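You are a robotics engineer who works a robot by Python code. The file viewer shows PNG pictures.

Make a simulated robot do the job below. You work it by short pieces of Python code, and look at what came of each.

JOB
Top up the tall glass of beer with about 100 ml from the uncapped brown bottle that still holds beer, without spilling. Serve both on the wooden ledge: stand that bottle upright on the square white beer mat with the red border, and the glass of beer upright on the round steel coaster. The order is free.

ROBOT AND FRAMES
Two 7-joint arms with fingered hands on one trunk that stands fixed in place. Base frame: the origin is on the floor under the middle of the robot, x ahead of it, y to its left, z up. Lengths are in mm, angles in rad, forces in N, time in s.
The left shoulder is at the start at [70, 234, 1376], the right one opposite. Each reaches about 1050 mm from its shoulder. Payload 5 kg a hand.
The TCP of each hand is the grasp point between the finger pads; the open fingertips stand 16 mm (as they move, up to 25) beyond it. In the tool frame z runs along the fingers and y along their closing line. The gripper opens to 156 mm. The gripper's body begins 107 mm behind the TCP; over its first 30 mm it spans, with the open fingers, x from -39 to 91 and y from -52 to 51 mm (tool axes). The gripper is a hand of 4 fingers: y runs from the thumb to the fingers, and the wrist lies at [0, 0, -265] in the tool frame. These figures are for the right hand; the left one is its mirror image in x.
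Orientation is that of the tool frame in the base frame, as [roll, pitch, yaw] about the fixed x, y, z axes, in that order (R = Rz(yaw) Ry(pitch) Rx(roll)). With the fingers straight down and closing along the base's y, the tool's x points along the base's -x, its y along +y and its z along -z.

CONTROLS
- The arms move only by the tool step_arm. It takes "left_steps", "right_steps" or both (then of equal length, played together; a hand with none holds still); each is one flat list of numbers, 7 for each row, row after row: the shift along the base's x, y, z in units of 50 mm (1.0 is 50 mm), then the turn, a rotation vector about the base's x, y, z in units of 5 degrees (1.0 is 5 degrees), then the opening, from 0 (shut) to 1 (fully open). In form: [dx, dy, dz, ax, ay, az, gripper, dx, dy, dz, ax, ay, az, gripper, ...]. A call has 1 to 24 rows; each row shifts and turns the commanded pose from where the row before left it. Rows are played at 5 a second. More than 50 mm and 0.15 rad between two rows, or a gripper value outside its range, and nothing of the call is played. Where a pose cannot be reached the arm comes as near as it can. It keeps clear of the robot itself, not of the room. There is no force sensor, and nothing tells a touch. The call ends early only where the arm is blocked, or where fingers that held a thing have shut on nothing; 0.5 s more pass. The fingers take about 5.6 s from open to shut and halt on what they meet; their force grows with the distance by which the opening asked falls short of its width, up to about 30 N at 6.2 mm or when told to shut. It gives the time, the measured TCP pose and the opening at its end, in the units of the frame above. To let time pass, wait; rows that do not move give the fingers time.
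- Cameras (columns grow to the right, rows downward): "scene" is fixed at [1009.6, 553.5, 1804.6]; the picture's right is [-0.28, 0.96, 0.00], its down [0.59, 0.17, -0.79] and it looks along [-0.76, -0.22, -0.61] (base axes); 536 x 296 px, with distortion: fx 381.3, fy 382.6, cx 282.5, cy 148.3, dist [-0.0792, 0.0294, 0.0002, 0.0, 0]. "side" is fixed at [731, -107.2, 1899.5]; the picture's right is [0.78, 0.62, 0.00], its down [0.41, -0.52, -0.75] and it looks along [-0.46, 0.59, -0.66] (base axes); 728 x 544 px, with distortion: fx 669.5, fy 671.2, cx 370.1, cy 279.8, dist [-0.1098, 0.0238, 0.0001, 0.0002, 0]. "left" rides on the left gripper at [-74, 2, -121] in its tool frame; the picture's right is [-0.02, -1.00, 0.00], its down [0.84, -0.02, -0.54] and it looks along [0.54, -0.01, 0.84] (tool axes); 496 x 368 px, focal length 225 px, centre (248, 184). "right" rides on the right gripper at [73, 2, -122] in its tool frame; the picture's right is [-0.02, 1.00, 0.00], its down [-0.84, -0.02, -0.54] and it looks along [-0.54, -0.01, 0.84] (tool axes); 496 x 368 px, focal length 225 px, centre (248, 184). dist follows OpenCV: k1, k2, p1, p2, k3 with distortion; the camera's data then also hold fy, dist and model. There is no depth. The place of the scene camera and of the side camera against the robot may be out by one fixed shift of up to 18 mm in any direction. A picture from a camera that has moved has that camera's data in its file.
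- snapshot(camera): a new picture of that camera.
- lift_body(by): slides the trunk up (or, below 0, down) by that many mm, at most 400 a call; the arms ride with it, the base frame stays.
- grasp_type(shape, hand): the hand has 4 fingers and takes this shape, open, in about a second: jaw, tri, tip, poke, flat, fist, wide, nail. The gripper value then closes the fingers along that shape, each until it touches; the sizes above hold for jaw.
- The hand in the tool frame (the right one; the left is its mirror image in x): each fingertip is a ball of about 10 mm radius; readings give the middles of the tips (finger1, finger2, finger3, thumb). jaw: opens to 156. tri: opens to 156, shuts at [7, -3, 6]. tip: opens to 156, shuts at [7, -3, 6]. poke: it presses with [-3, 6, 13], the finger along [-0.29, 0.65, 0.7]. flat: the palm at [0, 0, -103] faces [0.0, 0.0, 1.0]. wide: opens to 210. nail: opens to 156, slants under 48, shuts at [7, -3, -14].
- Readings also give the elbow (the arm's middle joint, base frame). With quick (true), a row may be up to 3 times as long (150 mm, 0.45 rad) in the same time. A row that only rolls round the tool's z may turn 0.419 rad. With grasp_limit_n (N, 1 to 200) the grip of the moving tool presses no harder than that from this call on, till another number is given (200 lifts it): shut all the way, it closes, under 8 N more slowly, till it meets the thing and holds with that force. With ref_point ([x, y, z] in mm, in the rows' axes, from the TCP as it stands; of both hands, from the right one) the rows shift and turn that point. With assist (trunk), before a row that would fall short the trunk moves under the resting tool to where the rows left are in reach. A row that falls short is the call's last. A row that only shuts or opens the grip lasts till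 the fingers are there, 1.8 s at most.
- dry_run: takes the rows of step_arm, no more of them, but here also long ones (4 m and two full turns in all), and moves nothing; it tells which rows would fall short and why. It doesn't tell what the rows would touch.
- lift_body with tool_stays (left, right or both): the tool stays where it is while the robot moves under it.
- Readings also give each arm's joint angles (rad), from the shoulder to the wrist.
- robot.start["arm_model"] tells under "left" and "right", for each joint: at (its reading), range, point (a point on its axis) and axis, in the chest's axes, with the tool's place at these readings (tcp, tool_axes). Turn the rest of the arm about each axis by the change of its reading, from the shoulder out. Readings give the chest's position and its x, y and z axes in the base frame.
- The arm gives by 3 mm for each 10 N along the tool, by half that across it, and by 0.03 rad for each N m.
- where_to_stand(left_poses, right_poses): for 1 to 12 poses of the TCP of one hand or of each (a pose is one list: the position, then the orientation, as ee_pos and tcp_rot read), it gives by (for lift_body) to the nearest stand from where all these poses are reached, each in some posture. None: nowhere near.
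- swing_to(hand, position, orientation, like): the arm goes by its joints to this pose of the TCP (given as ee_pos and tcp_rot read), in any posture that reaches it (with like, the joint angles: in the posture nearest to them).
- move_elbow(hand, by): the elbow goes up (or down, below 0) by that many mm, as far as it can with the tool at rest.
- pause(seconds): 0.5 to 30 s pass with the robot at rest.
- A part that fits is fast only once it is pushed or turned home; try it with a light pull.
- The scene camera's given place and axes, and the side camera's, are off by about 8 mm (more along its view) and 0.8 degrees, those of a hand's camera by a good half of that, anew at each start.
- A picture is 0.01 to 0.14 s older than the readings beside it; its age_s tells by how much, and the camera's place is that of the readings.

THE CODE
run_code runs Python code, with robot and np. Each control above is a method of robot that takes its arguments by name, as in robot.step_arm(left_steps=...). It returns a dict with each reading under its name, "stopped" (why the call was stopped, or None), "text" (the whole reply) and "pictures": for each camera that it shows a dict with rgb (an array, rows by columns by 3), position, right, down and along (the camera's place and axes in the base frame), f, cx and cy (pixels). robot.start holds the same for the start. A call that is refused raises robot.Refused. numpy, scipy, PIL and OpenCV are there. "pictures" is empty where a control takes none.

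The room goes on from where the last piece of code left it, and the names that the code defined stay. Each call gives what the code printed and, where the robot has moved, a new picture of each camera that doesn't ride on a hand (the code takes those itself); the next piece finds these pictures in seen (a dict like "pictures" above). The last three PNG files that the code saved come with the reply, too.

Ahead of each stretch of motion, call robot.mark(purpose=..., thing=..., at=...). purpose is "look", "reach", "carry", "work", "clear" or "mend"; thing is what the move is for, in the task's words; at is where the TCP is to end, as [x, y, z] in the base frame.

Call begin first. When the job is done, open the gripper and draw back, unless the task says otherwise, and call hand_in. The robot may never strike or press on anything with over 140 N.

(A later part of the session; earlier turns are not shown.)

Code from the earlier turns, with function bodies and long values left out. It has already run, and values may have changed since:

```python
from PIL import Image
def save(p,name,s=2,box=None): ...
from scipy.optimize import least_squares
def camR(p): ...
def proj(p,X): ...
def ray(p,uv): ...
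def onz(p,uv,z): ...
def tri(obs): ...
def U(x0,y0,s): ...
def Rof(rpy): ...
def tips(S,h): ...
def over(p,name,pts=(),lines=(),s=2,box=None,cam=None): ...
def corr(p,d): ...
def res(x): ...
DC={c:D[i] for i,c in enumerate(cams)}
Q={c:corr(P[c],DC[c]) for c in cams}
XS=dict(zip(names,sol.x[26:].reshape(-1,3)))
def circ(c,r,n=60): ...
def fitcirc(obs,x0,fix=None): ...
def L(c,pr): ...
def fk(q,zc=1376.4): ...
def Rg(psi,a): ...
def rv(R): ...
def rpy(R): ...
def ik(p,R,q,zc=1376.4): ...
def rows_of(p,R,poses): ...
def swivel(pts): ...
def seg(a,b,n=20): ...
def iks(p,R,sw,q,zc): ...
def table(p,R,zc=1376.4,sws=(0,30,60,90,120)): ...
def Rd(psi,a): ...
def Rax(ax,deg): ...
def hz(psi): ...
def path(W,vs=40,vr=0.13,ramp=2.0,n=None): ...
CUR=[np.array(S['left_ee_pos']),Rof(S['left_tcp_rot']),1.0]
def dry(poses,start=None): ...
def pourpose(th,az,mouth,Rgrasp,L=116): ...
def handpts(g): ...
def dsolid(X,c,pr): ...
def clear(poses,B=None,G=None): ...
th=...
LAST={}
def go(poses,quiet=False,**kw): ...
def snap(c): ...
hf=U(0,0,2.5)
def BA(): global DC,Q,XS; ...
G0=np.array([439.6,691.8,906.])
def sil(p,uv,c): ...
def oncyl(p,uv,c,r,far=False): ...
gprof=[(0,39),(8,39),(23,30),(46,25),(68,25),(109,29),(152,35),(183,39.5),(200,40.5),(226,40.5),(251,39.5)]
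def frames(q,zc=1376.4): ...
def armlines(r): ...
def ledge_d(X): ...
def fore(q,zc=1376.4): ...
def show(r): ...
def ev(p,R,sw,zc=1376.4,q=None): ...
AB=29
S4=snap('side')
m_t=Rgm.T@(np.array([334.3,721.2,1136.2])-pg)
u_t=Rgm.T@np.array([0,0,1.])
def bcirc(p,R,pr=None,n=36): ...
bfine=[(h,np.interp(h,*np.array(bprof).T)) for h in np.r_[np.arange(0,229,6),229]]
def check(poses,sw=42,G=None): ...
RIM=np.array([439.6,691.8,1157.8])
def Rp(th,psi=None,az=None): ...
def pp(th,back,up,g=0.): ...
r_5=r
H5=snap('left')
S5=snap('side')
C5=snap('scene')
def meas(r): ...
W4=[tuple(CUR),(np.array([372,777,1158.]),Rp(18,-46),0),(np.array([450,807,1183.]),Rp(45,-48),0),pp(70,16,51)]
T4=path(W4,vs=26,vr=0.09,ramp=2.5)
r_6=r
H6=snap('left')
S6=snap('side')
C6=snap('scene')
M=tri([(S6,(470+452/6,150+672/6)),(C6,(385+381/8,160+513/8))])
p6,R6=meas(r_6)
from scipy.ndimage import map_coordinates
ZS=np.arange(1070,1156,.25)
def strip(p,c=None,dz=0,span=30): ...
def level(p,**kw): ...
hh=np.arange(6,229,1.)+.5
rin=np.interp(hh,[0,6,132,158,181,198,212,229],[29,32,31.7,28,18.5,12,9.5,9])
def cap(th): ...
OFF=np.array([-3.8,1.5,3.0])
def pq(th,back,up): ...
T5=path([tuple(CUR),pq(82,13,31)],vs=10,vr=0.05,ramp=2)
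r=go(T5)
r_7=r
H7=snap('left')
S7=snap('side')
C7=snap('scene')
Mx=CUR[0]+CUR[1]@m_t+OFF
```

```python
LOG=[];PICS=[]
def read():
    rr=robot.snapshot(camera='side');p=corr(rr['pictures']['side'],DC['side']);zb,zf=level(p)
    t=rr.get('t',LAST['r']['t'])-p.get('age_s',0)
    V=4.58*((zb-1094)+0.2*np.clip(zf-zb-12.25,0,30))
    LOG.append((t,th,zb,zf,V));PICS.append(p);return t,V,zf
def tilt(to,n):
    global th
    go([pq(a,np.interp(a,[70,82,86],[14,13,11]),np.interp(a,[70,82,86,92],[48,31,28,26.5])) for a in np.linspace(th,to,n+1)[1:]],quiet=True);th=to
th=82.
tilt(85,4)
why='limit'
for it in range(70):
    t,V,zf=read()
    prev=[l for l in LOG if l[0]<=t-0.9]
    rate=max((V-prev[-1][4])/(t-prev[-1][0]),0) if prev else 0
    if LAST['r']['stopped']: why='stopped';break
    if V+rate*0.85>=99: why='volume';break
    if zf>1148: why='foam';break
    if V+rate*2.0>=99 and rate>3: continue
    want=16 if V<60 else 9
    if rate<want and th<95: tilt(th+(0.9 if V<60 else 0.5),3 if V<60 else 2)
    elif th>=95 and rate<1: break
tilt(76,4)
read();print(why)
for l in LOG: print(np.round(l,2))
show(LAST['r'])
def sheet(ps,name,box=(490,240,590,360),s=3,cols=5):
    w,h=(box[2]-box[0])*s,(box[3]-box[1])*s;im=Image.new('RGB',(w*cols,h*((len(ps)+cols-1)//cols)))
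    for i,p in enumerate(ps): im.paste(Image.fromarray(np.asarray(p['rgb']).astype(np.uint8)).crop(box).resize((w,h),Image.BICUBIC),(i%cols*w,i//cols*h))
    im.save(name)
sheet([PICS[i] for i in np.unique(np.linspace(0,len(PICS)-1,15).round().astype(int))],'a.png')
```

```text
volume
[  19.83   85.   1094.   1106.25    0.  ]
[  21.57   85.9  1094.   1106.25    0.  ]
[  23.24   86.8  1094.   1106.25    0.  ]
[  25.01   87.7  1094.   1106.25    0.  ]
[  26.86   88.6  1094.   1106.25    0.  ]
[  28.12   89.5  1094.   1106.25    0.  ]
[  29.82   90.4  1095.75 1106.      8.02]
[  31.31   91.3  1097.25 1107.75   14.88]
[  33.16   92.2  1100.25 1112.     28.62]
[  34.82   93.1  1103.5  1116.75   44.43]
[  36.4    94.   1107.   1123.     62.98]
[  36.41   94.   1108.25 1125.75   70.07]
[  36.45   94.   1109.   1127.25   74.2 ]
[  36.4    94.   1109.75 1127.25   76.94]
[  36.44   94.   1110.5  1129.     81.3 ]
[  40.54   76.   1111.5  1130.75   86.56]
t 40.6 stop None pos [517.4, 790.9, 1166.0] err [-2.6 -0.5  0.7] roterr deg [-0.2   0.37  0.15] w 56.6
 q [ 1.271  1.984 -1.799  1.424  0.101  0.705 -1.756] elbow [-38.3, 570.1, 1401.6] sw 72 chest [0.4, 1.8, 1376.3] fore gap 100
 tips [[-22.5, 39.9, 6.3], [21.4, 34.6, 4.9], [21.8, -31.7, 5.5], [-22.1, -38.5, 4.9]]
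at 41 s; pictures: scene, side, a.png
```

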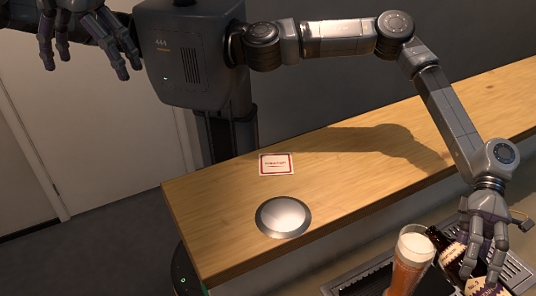

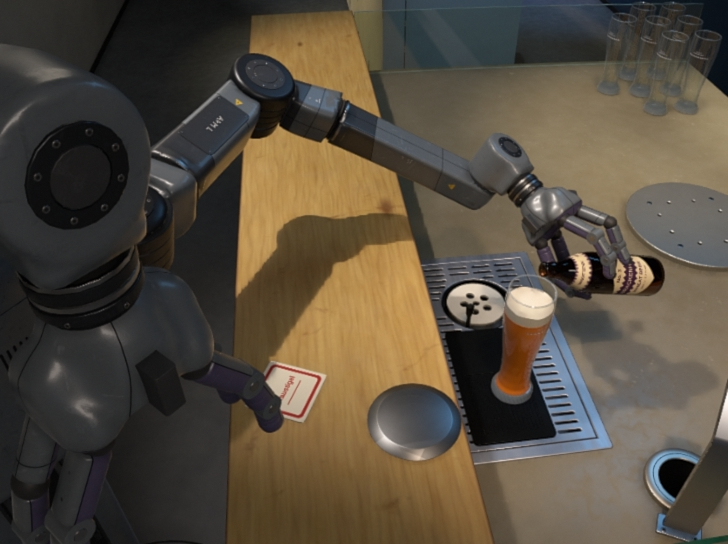

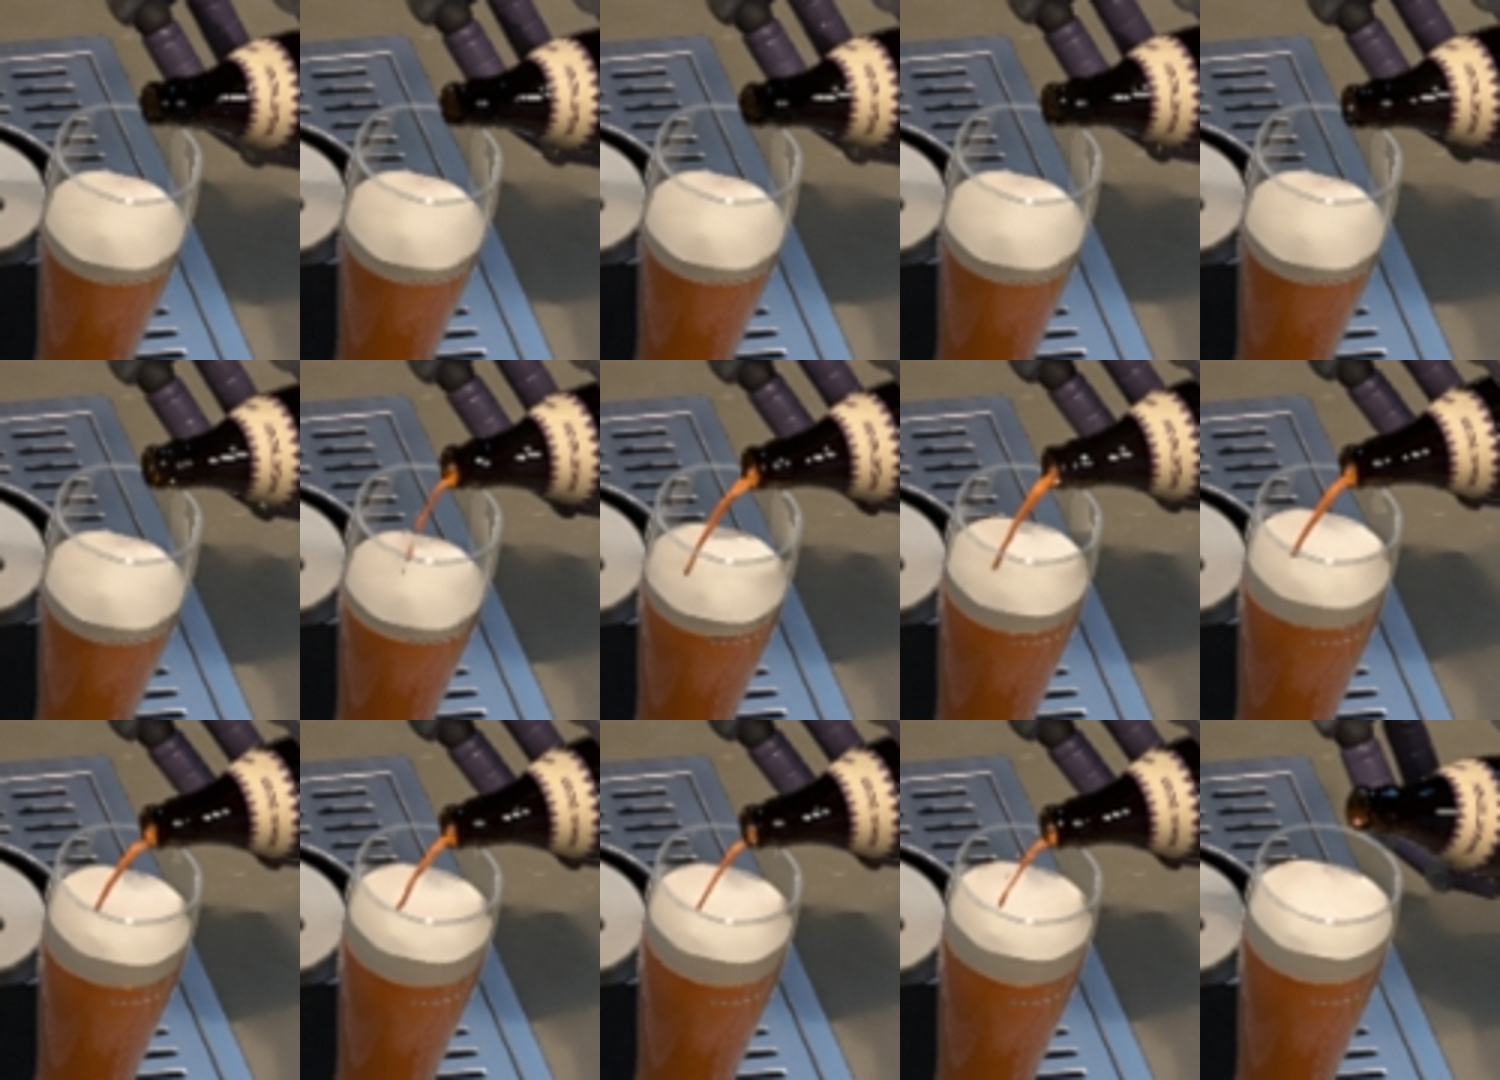

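```python
r_8=LAST['r'];H8=snap('left');S8=snap('side');C8=snap('scene');print(level(S8),level(C8))
def bright(p,box,s,mx=45):
    im=np.asarray(p['rgb']).astype(float)[box[1]:box[3],box[0]:box[2]]
    im=255*np.clip(im/mx,0,1)**0.7
    return Image.fromarray(im.astype(np.uint8)).resize((int((box[2]-box[0])*s),int((box[3]-box[1])*s)),Image.BICUBIC)
im=Image.new('RGB',(490*3,1120))
for i,p in enumerate((H6,H7,H8)): im.paste(bright(p,(180,0,320,320),3.5),(i*490,0))
im.save('a.png')
sheet([S7,S8],'b.png',box=(490,260,570,350),s=9,cols=2)
save(H8,'c.png',2.5)
```

```text
(np.float64(1111.5), np.float64(1130.75)) (np.float64(1113.0), np.float64(1129.5))
at 41 s; pictures: a.png, b.png, c.png
```

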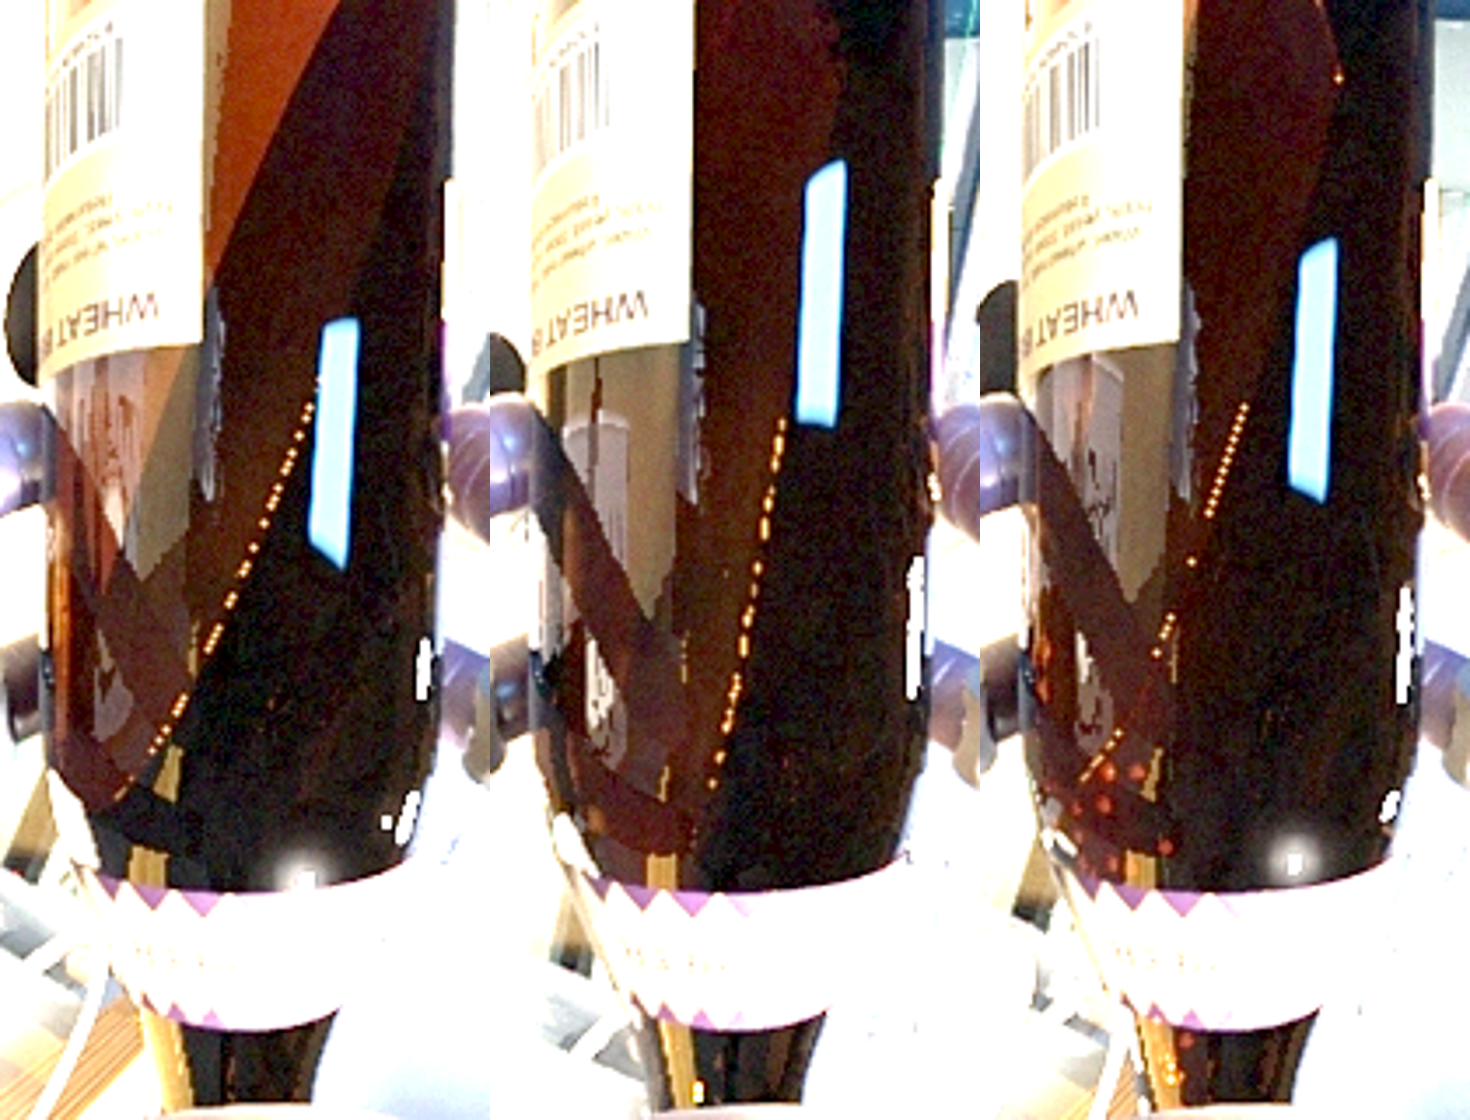

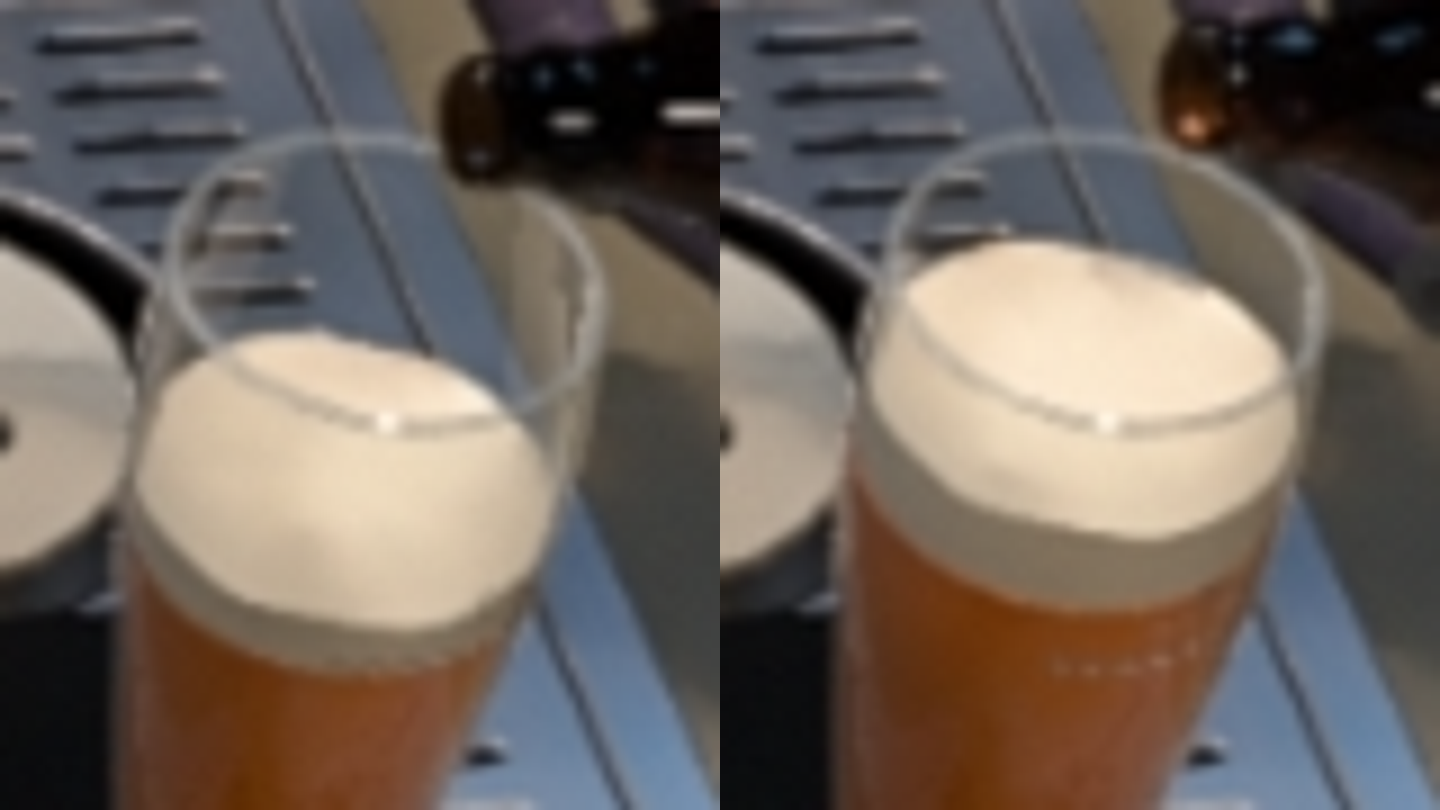

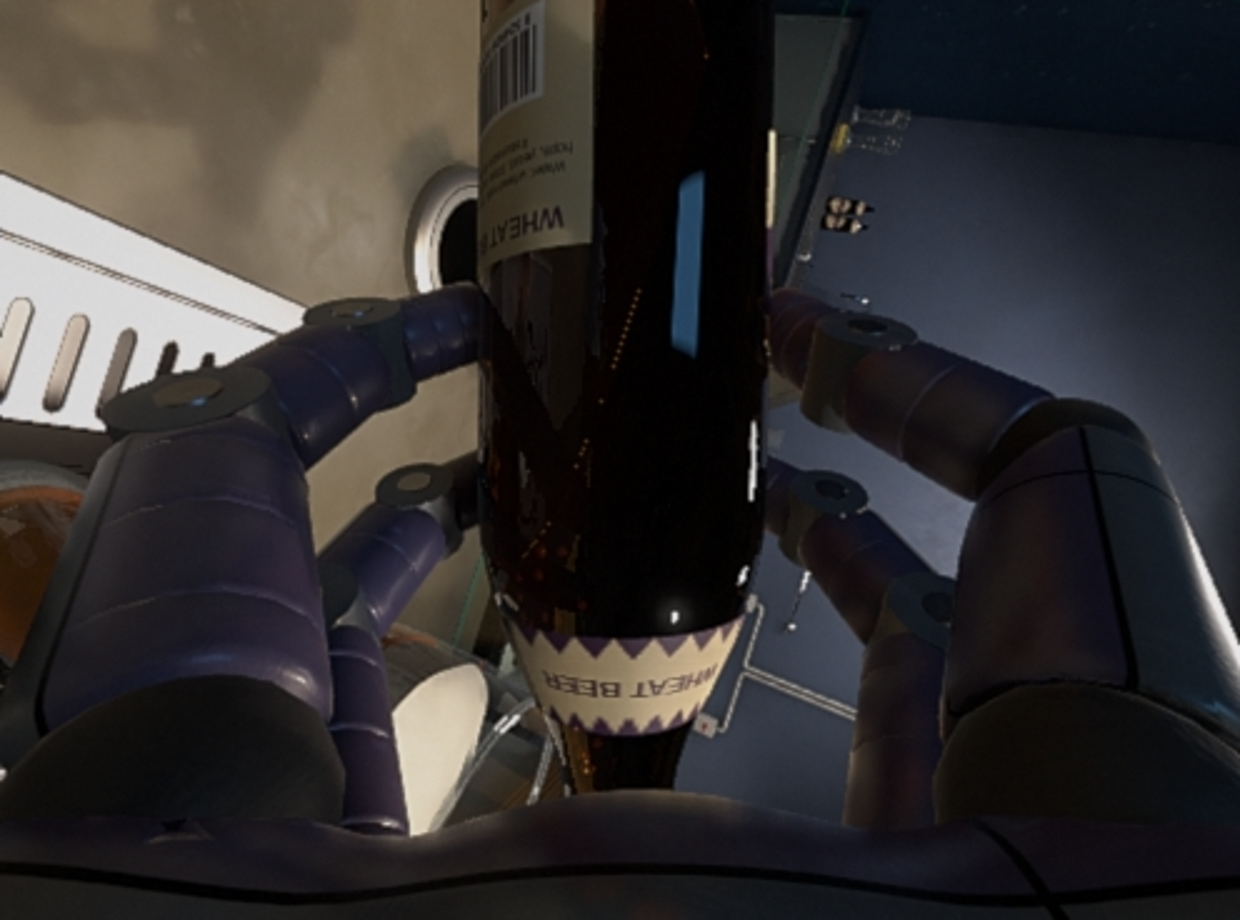

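```python
def cray(uv): v=np.array([(uv[0]-248)/225.2,(uv[1]-184)/225.2,1]);return v/np.linalg.norm(v)
def incam(H,r):
    p,R=meas(r);C=camR(H);return C@(p+R@m_t-H['position']),C@(R@u_t)
mc=np.mean([incam(H,r)[0] for H,r in((H5,r_5),(H6,r_6),(H7,r_7),(H8,r_8))],0);uc=np.mean([incam(H,r)[1] for H,r in((H5,r_5),(H6,r_6),(H7,r_7),(H8,r_8))],0)
edges=[hf(*a) for a in[(482,30),(479,200),(479,400),(480,500),(777,30),(773,250),(768,400),(765,500)]]
def axis(x):
    u=uc+np.array([x[2],0,x[3]]);u/=np.linalg.norm(u);return mc-115*uc+np.array([x[0],0,x[1]])+115*u,u
def f(x):
    m,u=axis(x);o=[]
    for e in edges: n=np.cross(cray(e),u);o.append(abs(m@n)/np.linalg.norm(n)-x[4])
    return o+[x[1]/8,x[3]/0.05]
s=least_squares(f,[0,0,0,0,35]);print(s.x,s.fun.round(1));mC,uC=axis(s.x)
def vol(H,uvs,far=True,ri=32,h0=6):
    g=camR(H)@[0,0,1.];zs=[]
    for uv in uvs:
        d=cray(uv);dp=d-(d@uC)*uC;o=-mC-(-mC@uC)*uC;a=dp@dp;b=o@dp;t=(-b+(1 if far else -1)*np.sqrt(b*b-a*(o@o-ri*ri)))/a
        zs.append((t*d-(mC-229*uC))@g)
    t=max(np.arccos(uC@g),1e-3);zl=np.mean(zs);rr=rin*ri/32
    d=np.clip((zl-hh*np.cos(t))/np.sin(t)/rr,-1,1)
    return np.degrees(t).round(1),np.round(zs,1),((rr**2*(np.arccos(-d)+d*np.sqrt(1-d*d)))[hh>h0].sum()/1000).round(1)
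b=U(180,0,3.5)
print(vol(H6,[b(*a) for a in[(308,410),(265,526),(210,650)]]),vol(H6,[b(*a) for a in[(335,5),(262,165),(160,430)]],False))
print(vol(H7,[b(x-490,y) for x,y in[(781,430),(760,570),(742,652)]]))
print(vol(H8,[b(x-980,y) for x,y in[(1245,408),(1210,515),(1157,654)]]))
print(vol(H5,[hf(570,317)]),vol(H5,[hf(660,273)],False))
for nm,p,pts_ in(('before',S7,[(136,485),(552,520)]),('after',S8,[(872-720,370),(1297-720,420)])): print(nm,[sil(p,U(490,260,9)(*a),G0) for a in pts_])
```

```text
[ 0.8554379  -0.16470777  0.00343992 -0.02054133 34.65799102] [-0.4  0.2  0.2 -0.1 -0.3  0.2  0.1  0.  -0.  -0.4]
(np.float64(69.0), array([29.4, 29.7, 29.3]), np.float64(242.3)) (np.float64(69.0), array([31.5, 31.6, 31.3]), np.float64(258.6))
(np.float64(81.3), array([11.2, 11.7, 10.9]), np.float64(232.7))
(np.float64(74.9), array([12.9, 12.3, 11.1]), np.float64(157.4))
(np.float64(1.4), array([82.7]), np.float64(245.3)) (np.float64(1.4), array([84.3]), np.float64(250.7))
before [(np.float64(1094.3), np.float64(36.6)), (np.float64(1108.9), np.float64(40.2))]
after [(np.float64(1124.3), np.float64(37.6)), (np.float64(1134.8), np.float64(40.1))]
at 41 s; pictures: none, as the robot has not moved
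```

```python
import time
LOG=[];PICS=[]
def tiltseq(As):
    global th
    go([pq(a,np.interp(a,[70,82,86],[14,13,12]),np.interp(a,[70,82,86,92],[48,31,28,26.5])) for a in As],quiet=True);th=As[-1]
tiltseq([77,79,81.5,84,86.3,88.2,89.8,91,92,92.8,93.4,93.9,94.3])
hist=[];t0=time.time()
for it in range(50):
    p=snap('side');zb,zf=level(p);PICS.append(p);LOG.append((time.time()-t0,th,zb,zf));hist.append(zb)
    d=hist[-1]-hist[-2] if len(hist)>1 else 0.7
    if zb+max(0.5,1.3*d)>=1115.7 or zf>1146 or LAST['r']['stopped']: break
    if len(hist)>=4 and hist[-1]-hist[-4]<0.8:
        if th>=96: break
        tiltseq([th+.25,th+.5]);hist=[]
tiltseq([th-2.5,th-7,th-12,th-16,th-18])
p=snap('side');PICS.append(p);print(np.round(LOG,2),level(p),level(snap('scene')))
r_9=LAST['r'];show(r_9);H9=snap('left')
sheet([PICS[i] for i in np.unique(np.linspace(0,len(PICS)-1,10).round().astype(int))],'a.png')
bright(H9,(180,0,320,320),3.5).save('b.png')
```

```text
[[   1.9    94.3  1112.5  1131.25]
 [   4.3    94.3  1113.75 1133.25]
 [   6.71   94.3  1114.75 1133.25]] (np.float64(1115.5), np.float64(1135.25)) (np.float64(1117.25), np.float64(1134.5))
t 47.6 stop None pos [518.7, 790.4, 1166.2] err [-1.3 -1.1  0.8] roterr deg [-0.03  0.19  0.23] w 56.6
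 q [ 1.272  1.986 -1.798  1.431  0.11   0.696 -1.77 ] elbow [-42.4, 569.2, 1404.1] sw 72 chest [0.3, 1.8, 1376.4] fore gap 100
 tips [[-22.5, 39.9, 6.3], [21.4, 34.6, 4.9], [21.8, -31.7, 5.5], [-22.1, -38.5, 4.9]]
at 48 s; pictures: scene, side, a.png, b.png
```

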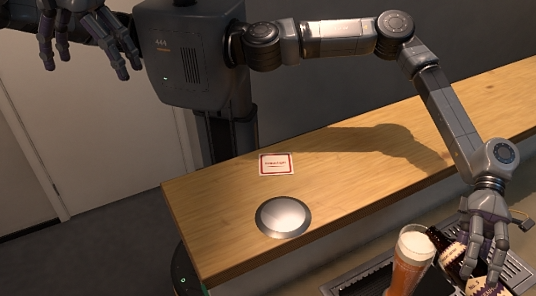

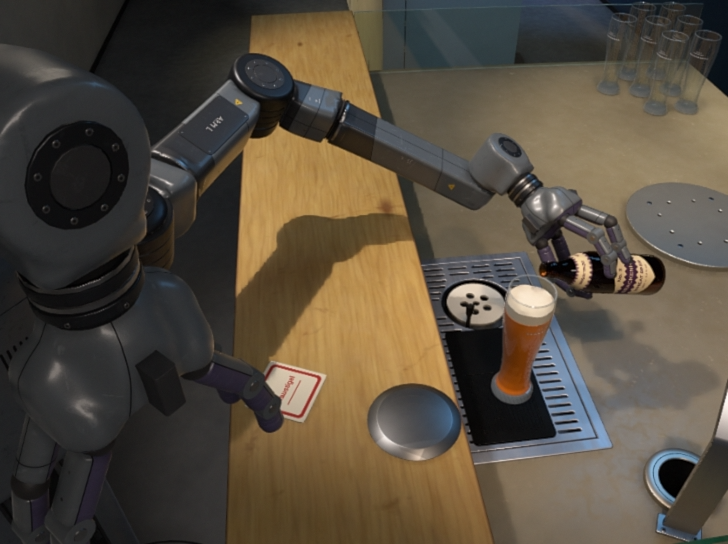

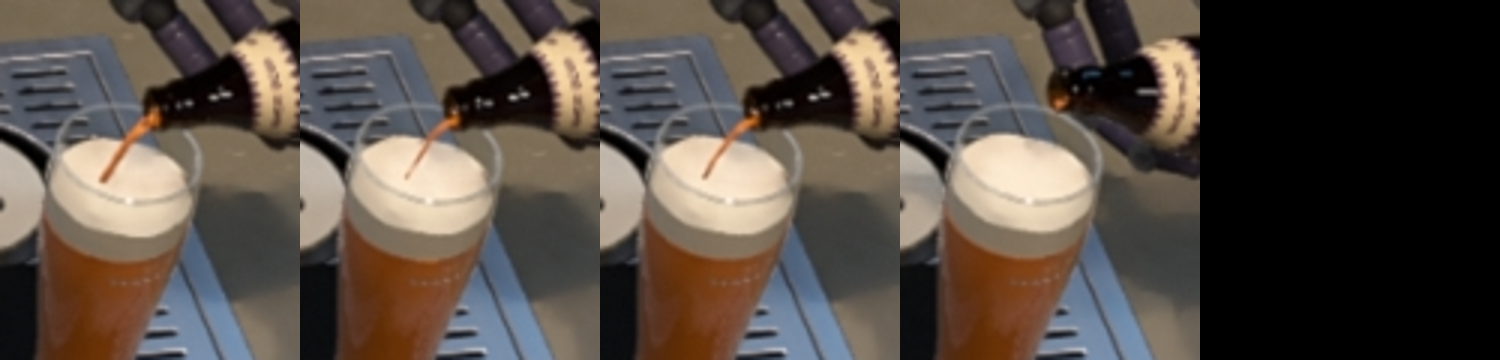

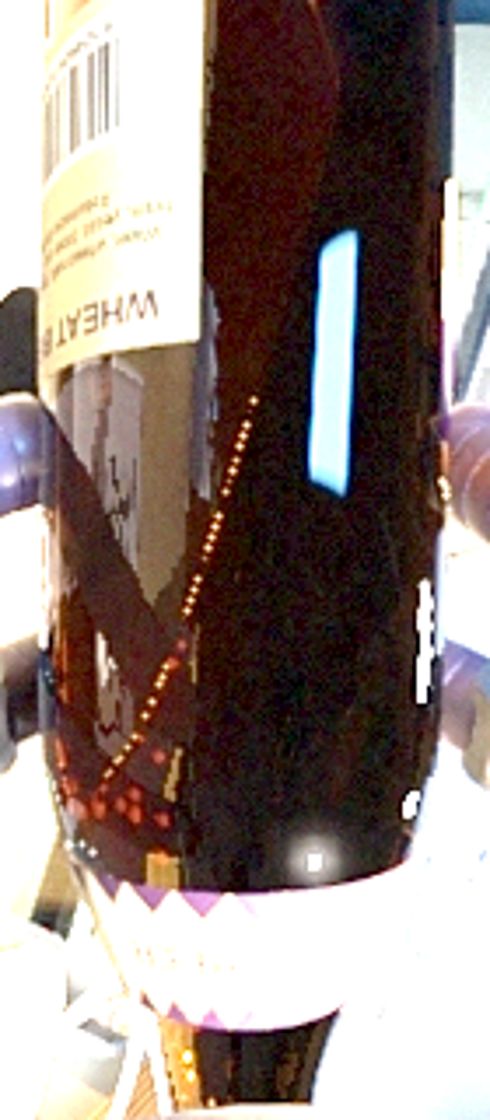

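```python
print(onz(S9:=snap('side'),(92,73),0),onz(S9,(126,3),0),onz(C8,(63,222),0),onz(C8,(155,188),0))
MAT=(XS['A']+XS['C'])/2;print(MAT)
def bplace(psi,dz,g=0.):
    R=Rd(psi,AB);return MAT+[0,0,dz]-R@(m_t-230*u_t),R,g
W6=[tuple(CUR),(np.array([470,795,1225.]),Rp(42,-52),0),(np.array([365,715,1290.]),Rp(5,-55),0),(np.array([275,460,1285.]),Rd(-76,AB),0),bplace(-94,22)]
T6=path(W6,vs=38,vr=0.11,ramp=2.5);check(T6,sw=75);print(len(T6),dry(T6[1::2]+[T6[-1],bplace(-94,0)]))
```

```text
[-3380.13232147  2020.50692383     0.        ] [-4363.88092053  2995.32005366     0.        ] [  -96.63345582 -1226.73011987     0.        ] [-535.54744962 -817.83150806    0.        ]
[ 240.26313057  314.08911758 1115.31808099]
[ 519.  792. 1168.] tilt 75 mouth [ 451.  702. 1198.] hand: L168 G32 bottle: L185 G16 fore 101 e0 [ 1.36  1.97 -1.84  1.39  0.02  0.72 -1.69]
[ 516.  793. 1174.] tilt 71 mouth [ 448.  705. 1212.] hand: L179 G31 bottle: L191 G24 fore 113 e0 [ 1.33  1.97 -1.8   1.36 -0.02  0.77 -1.59]
[ 509.  794. 1184.] tilt 65 mouth [ 444.  709. 1233.] hand: L198 G30 bottle: L201 G34 fore 132 e0 [ 1.28  1.96 -1.74  1.32 -0.08  0.85 -1.43]
[ 500.  795. 1195.] tilt 59 mouth [ 439.  715. 1255.] hand: L208 G27 bottle: L213 G43 fore 149 e0 [ 1.23  1.96 -1.68  1.27 -0.12  0.93 -1.3 ]
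[ 491.  795. 1205.] tilt 53 mouth [ 433.  721. 1275.] hand: L208 G26 bottle: L226 G51 fore 165 e0 [ 1.19  1.95 -1.63  1.22 -0.14  1.02 -1.17]
[ 480.  795. 1216.] tilt 47 mouth [ 427.  727. 1295.] hand: L207 G30 bottle: L234 G58 fore 179 e0 [ 1.14  1.94 -1.58  1.17 -0.16  1.11 -1.06]
[ 469.  795. 1226.] tilt 41 mouth [ 421.  735. 1314.] hand: L208 G40 bottle: L236 G63 fore 192 e0 [ 1.1   1.93 -1.53  1.12 -0.17  1.21 -0.96]
[ 455.  791. 1238.] tilt 35 mouth [ 412.  739. 1334.] hand: L209 G51 bottle: L234 G62 fore 206 e0 [ 1.05  1.92 -1.48  1.07 -0.18  1.31 -0.86]
[ 438.  782. 1252.] tilt 29 mouth [ 401.  739. 1355.] hand: L202 G57 bottle: L226 G54 fore 219 e0 [ 1.01  1.93 -1.44  1.05 -0.19  1.41 -0.77]
[ 419.  769. 1266.] tilt 23 mouth [ 388.  734. 1374.] hand: L190 G68 bottle: L208 G39 fore 230 e0 [ 0.99  1.96 -1.41  1.05 -0.2   1.49 -0.68]
[ 400.  752. 1278.] tilt 17 mouth [ 376.  728. 1390.] hand: L177 G84 bottle: L179 G23 fore 237 e0 [ 1.    1.99 -1.41  1.08 -0.21  1.56 -0.58]
[ 381.  734. 1287.] tilt 11 mouth [ 365.  719. 1401.] hand: L166 G100 bottle: L148 G19 fore 239 e0 [ 1.01  2.02 -1.41  1.11 -0.22  1.62 -0.49]
[ 365.  715. 1290.] tilt 5 mouth [ 356.  710. 1406.] hand: L157 G103 bottle: L118 G23 fore 236 e0 [ 1.04  2.04 -1.44  1.15 -0.22  1.67 -0.41]
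[ 347.  684. 1290.] tilt 4 mouth [ 339.  681. 1406.] hand: L143 G100 bottle: L89 G29 fore 232 e0 [ 1.08  2.1  -1.46  1.26 -0.25  1.69 -0.41]
[ 332.  651. 1289.] tilt 3 mouth [ 325.  649. 1406.] hand: L137 G102 bottle: L68 G45 fore 228 e0 [ 1.11  2.16 -1.48  1.38 -0.27  1.69 -0.41]
[ 320.  616. 1289.] tilt 3 mouth [ 314.  616. 1406.] hand: L136 G110 bottle: L62 G68 fore 222 e0 [ 1.13  2.22 -1.49  1.49 -0.29  1.69 -0.4 ]
[ 309.  582. 1288.] tilt 2 mouth [ 303.  582. 1405.] hand: L136 G127 bottle: L61 G96 fore 216 e0 [ 1.15  2.28 -1.49  1.6  -0.31  1.68 -0.4 ]
[ 299.  547. 1288.] tilt 1 mouth [ 294.  548. 1404.] hand: L136 G149 bottle: L61 G127 fore 210 e0 [ 1.17  2.33 -1.5   1.71 -0.32  1.67 -0.39]
[ 289.  512. 1287.] tilt 1 mouth [ 285.  514. 1404.] hand: L135 G170 bottle: L60 G160 fore 204 e0 [ 1.18  2.37 -1.51  1.81 -0.34  1.65 -0.38]
[ 279.  476. 1286.] tilt 0 mouth [ 277.  480. 1402.] hand: L135 G191 bottle: L60 G193 fore 200 e0 [ 1.19  2.41 -1.51  1.91 -0.35  1.65 -0.37]
[ 270.  441. 1284.] tilt 0 mouth [ 268.  446. 1400.] hand: L133 G202 bottle: L58 G227 fore 198 e0 [ 1.19  2.44 -1.51  2.   -0.37  1.64 -0.37]
[ 261.  406. 1278.] tilt 0 mouth [ 260.  411. 1395.] hand: L127 G213 bottle: L52 G260 fore 192 e0 [ 1.2   2.45 -1.51  2.09 -0.39  1.64 -0.38]
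[ 254.  372. 1269.] tilt 0 mouth [ 252.  376. 1386.] hand: L118 G226 bottle: L43 G293 fore 183 e0 [ 1.2   2.45 -1.52  2.17 -0.42  1.62 -0.39]
[ 246.  337. 1259.] tilt 0 mouth [ 246.  342. 1376.] hand: L108 G242 bottle: L33 G326 fore 173 e0 [ 1.21  2.44 -1.54  2.25 -0.45  1.6  -0.39]
[ 243.  317. 1253.] tilt 0 mouth [ 242.  322. 1369.] hand: L102 G244 bottle: L27 G345 fore 167 e0 [ 1.21  2.43 -1.54  2.29 -0.47  1.58 -0.4 ]
[ 241.  310. 1250.] tilt 0 mouth [ 241.  315. 1367.] hand: L100 G245 bottle: L24 G352 fore 165 e0 [ 1.2   2.43 -1.54  2.3  -0.48  1.57 -0.4 ]
26 every row is in reach
left fingertips at the last pose, as now bent (base frame): [[200.0, 318.0, 1206.0], [205.0, 297.0, 1245.0], [271.0, 292.0, 1245.0], [278.0, 313.0, 1206.0]]
at 48 s; pictures: scene, side
```

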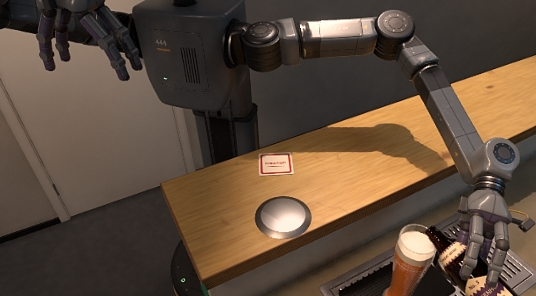

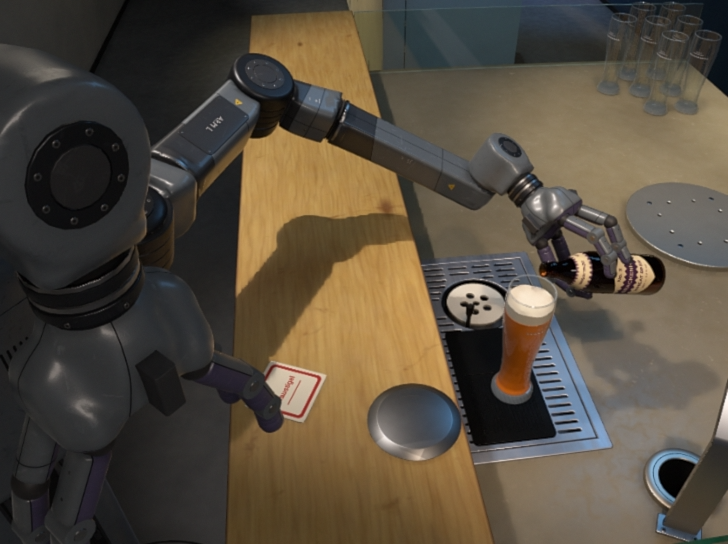

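```python
W6=[tuple(CUR),(np.array([465,795,1232.]),Rp(42,-52),0),(np.array([345,722,1300.]),Rp(8,-55),0),(np.array([272,460,1287.]),Rd(-76,AB),0),bplace(-94,22)]
T6=path(W6,vs=42,vr=0.12,ramp=2.5)
gb=min(dsolid(np.vstack(bcirc(p,R,bfine)),G0,gprof).min() for p,R,g in T6[2:]);tx=dry(T6[:24]);print(len(T6),gb,tx)
assert gb>28 and tx.startswith('every')
robot.mark(purpose='carry',thing='brown bottle to the square white beer mat',at=bplace(-94,0)[0].tolist())
r=go(T6);r_10=r
H10=snap('left');S10=snap('side');C10=snap('scene')
sq=np.array([XS['A'],XS['B'],XS['C'],XS['A']+XS['C']-XS['B'],XS['A']])
over(H10,'a.png',lines=bcirc(*meas(r))+[sq],s=2.5)
over(S10,'b.png',lines=bcirc(*meas(r))+[sq],s=5,box=(200,200,400,440))
over(C10,'c.png',lines=bcirc(*meas(r))+[sq],s=7,box=(220,50,370,190))
```

```text
23 36.76409687663206 every row is in reach
left fingertips at the last pose, as now bent (base frame): [[200.0, 318.0, 1228.0], [205.0, 297.0, 1267.0], [271.0, 292.0, 1267.0], [278.0, 313.0, 1228.0]]
t 54.0 stop None pos [241.5, 308.7, 1249.9] err [ 0.1 -1.2 -0.5] roterr deg [-0.01  0.13 -0.42] w 56.6
 q [ 1.007  2.463 -1.459  2.321 -0.391  1.527 -0.522] elbow [-141.6, 478.1, 1513.9] sw 66 chest [1.3, 1.5, 1377.4] fore gap 167
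 tips [[-22.5, 39.9, 6.3], [21.4, 34.6, 4.9], [21.8, -31.7, 5.5], [-23.4, -38.0, 4.8]]
at 54 s; pictures: scene, side, a.png, b.png, c.png
```

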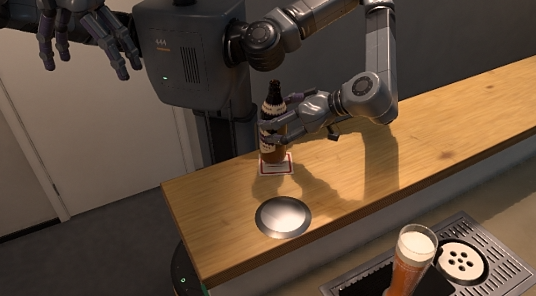

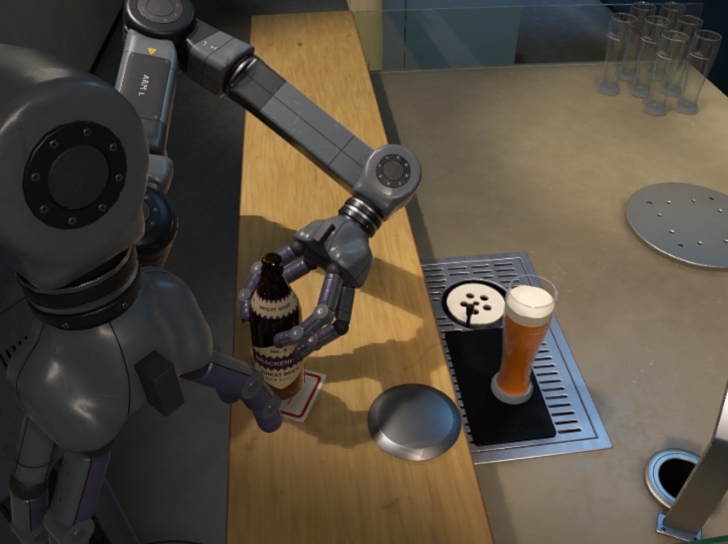

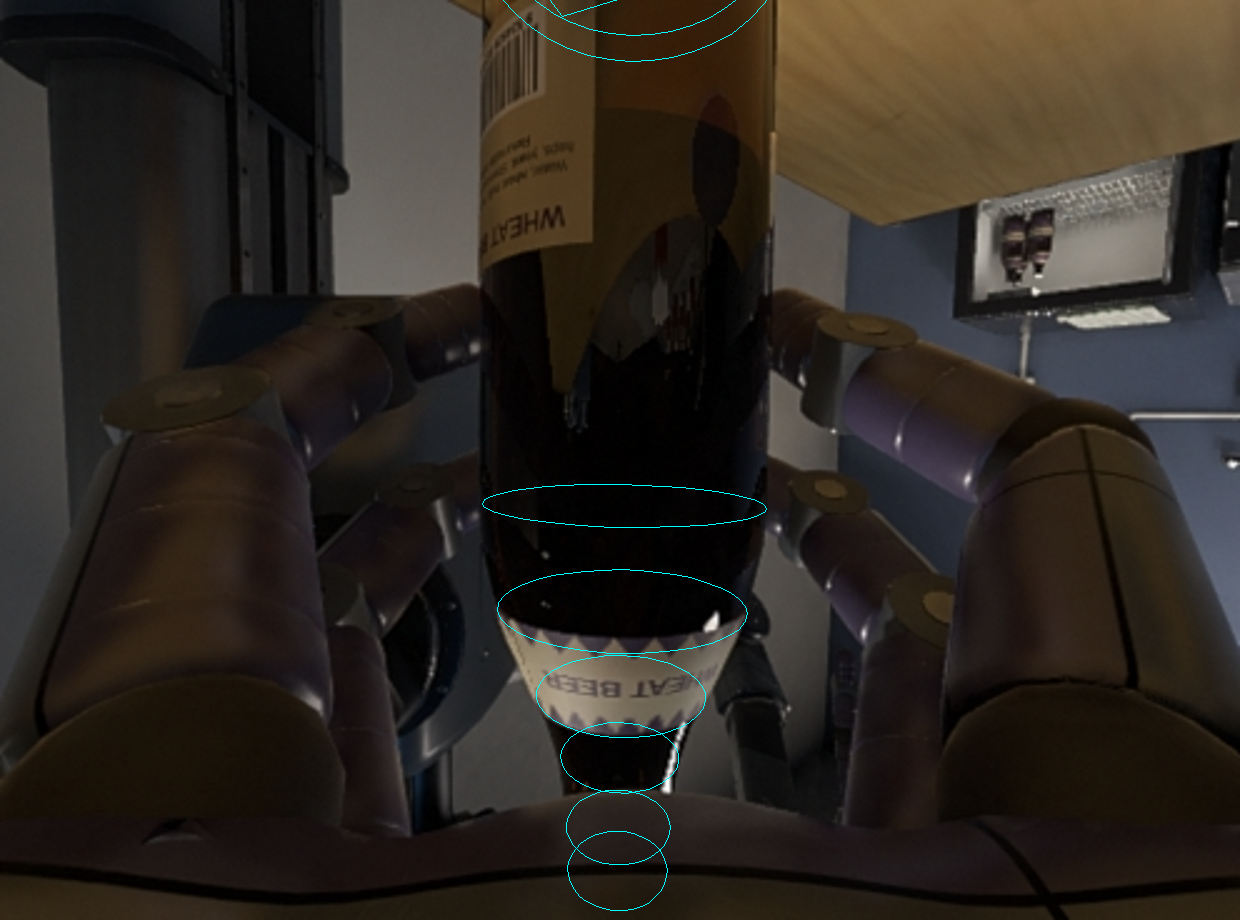

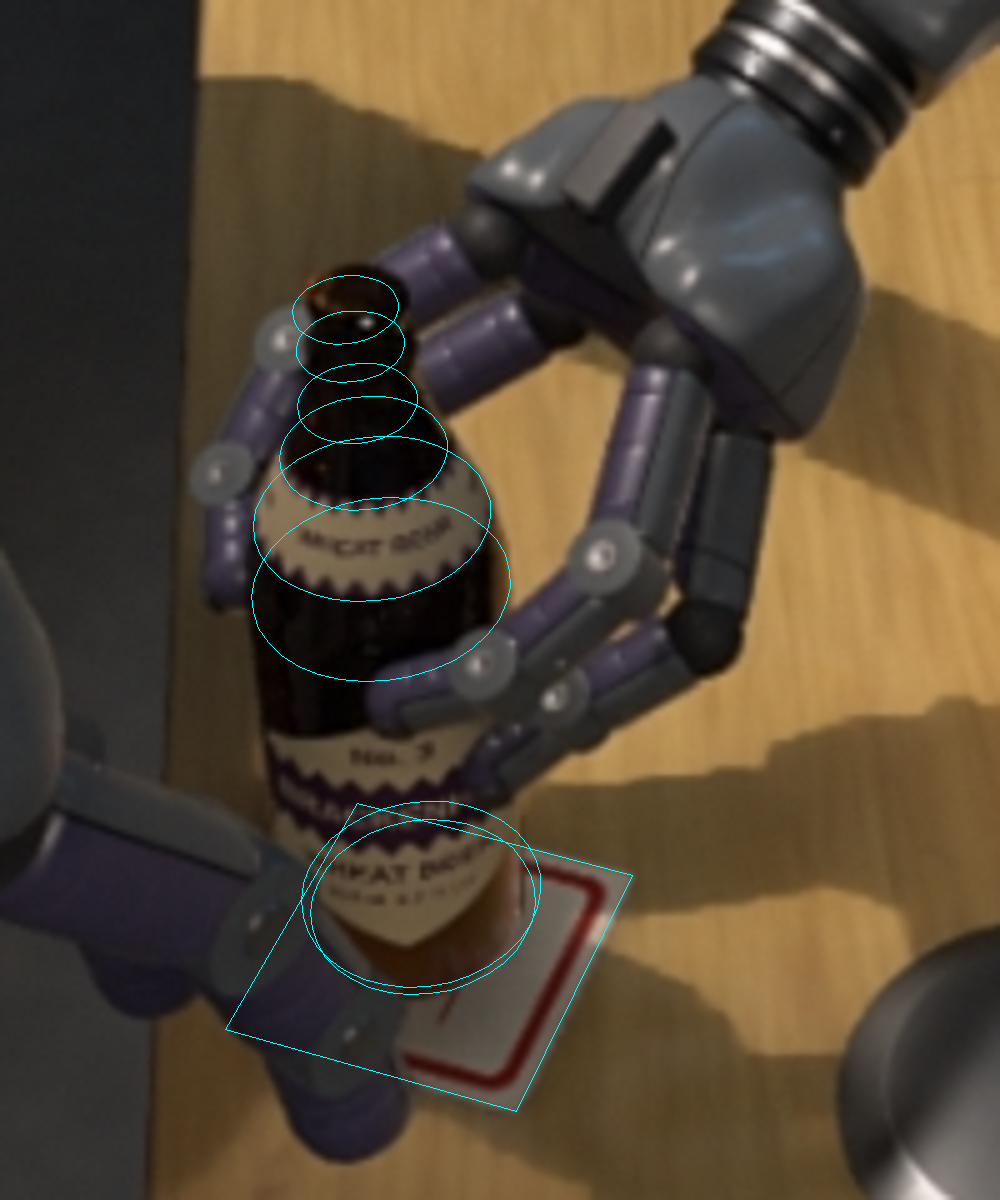

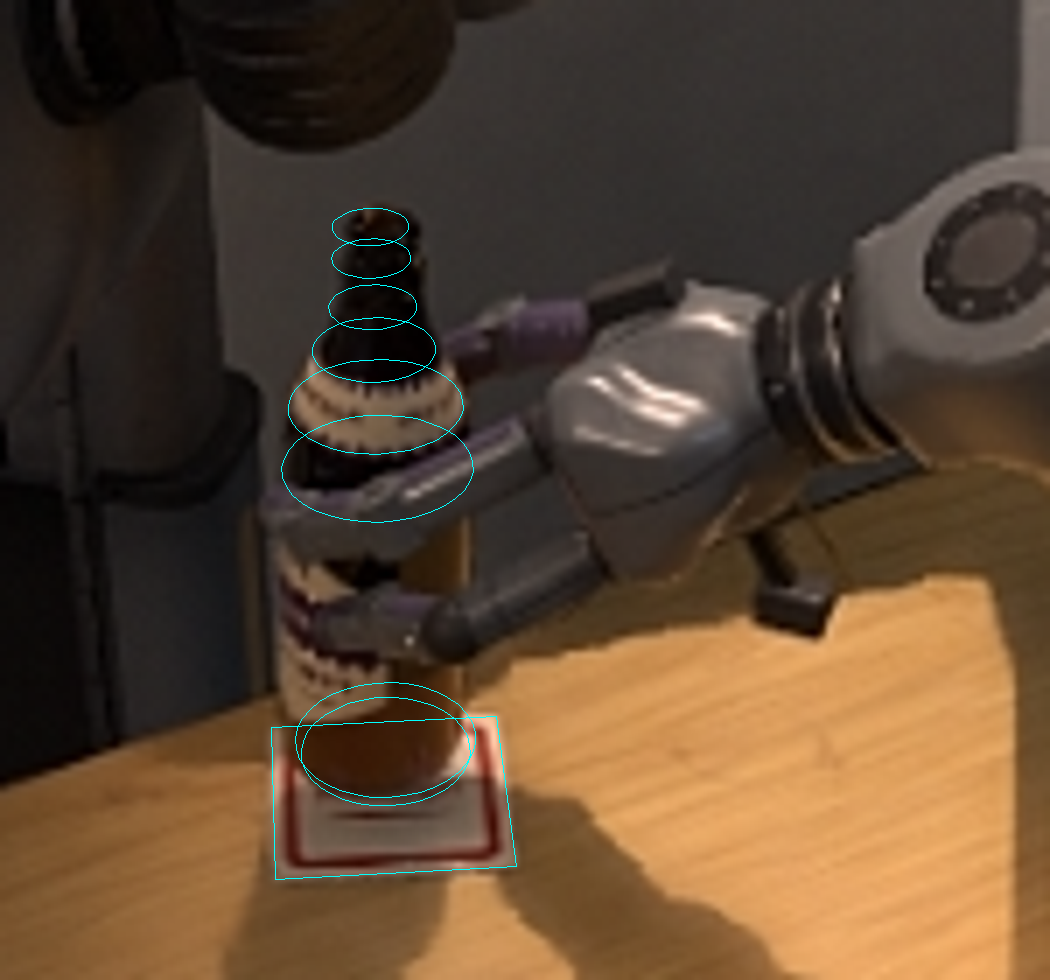

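```python
print('left in bottle',vol(H10,[hf(640,108)],False))
p_t=bplace(-94,-1.5)[0]+[0,1.5,0];Rm=Rd(-94,AB+1.9)
r=go(path([tuple(CUR),(p_t+[0,0,7],Rm,0),(p_t,Rm,0)],vs=6,ramp=2));r_11=r
H11=snap('left');S11=snap('side');C11=snap('scene')
save(H11,'a.png',2.5)
sheet([S10,S11],'b.png',box=(240,330,340,430),s=7,cols=2)
sheet([C10,C11],'c.png',box=(245,70,315,185),s=9,cols=2)
```

```text
left in bottle (np.float64(1.5), array([54.2]), np.float64(154.7))
t 55.6 stop None pos [238.2, 311.3, 1228.1] err [-3.2 -0.1  1.2] roterr deg [-0.13  0.14 -0.31] w 56.9
 q [ 0.991  2.45  -1.489  2.318 -0.436  1.489 -0.548] elbow [-138.1, 479.0, 1517.0] sw 65 chest [-0.5, -1.1, 1377.6] fore gap 152
 tips [[-22.5, 39.9, 6.3], [21.4, 34.6, 4.9], [21.8, -31.7, 5.5], [-21.3, -38.2, 5.4]]
at 56 s; pictures: scene, side, a.png, b.png, c.png
```

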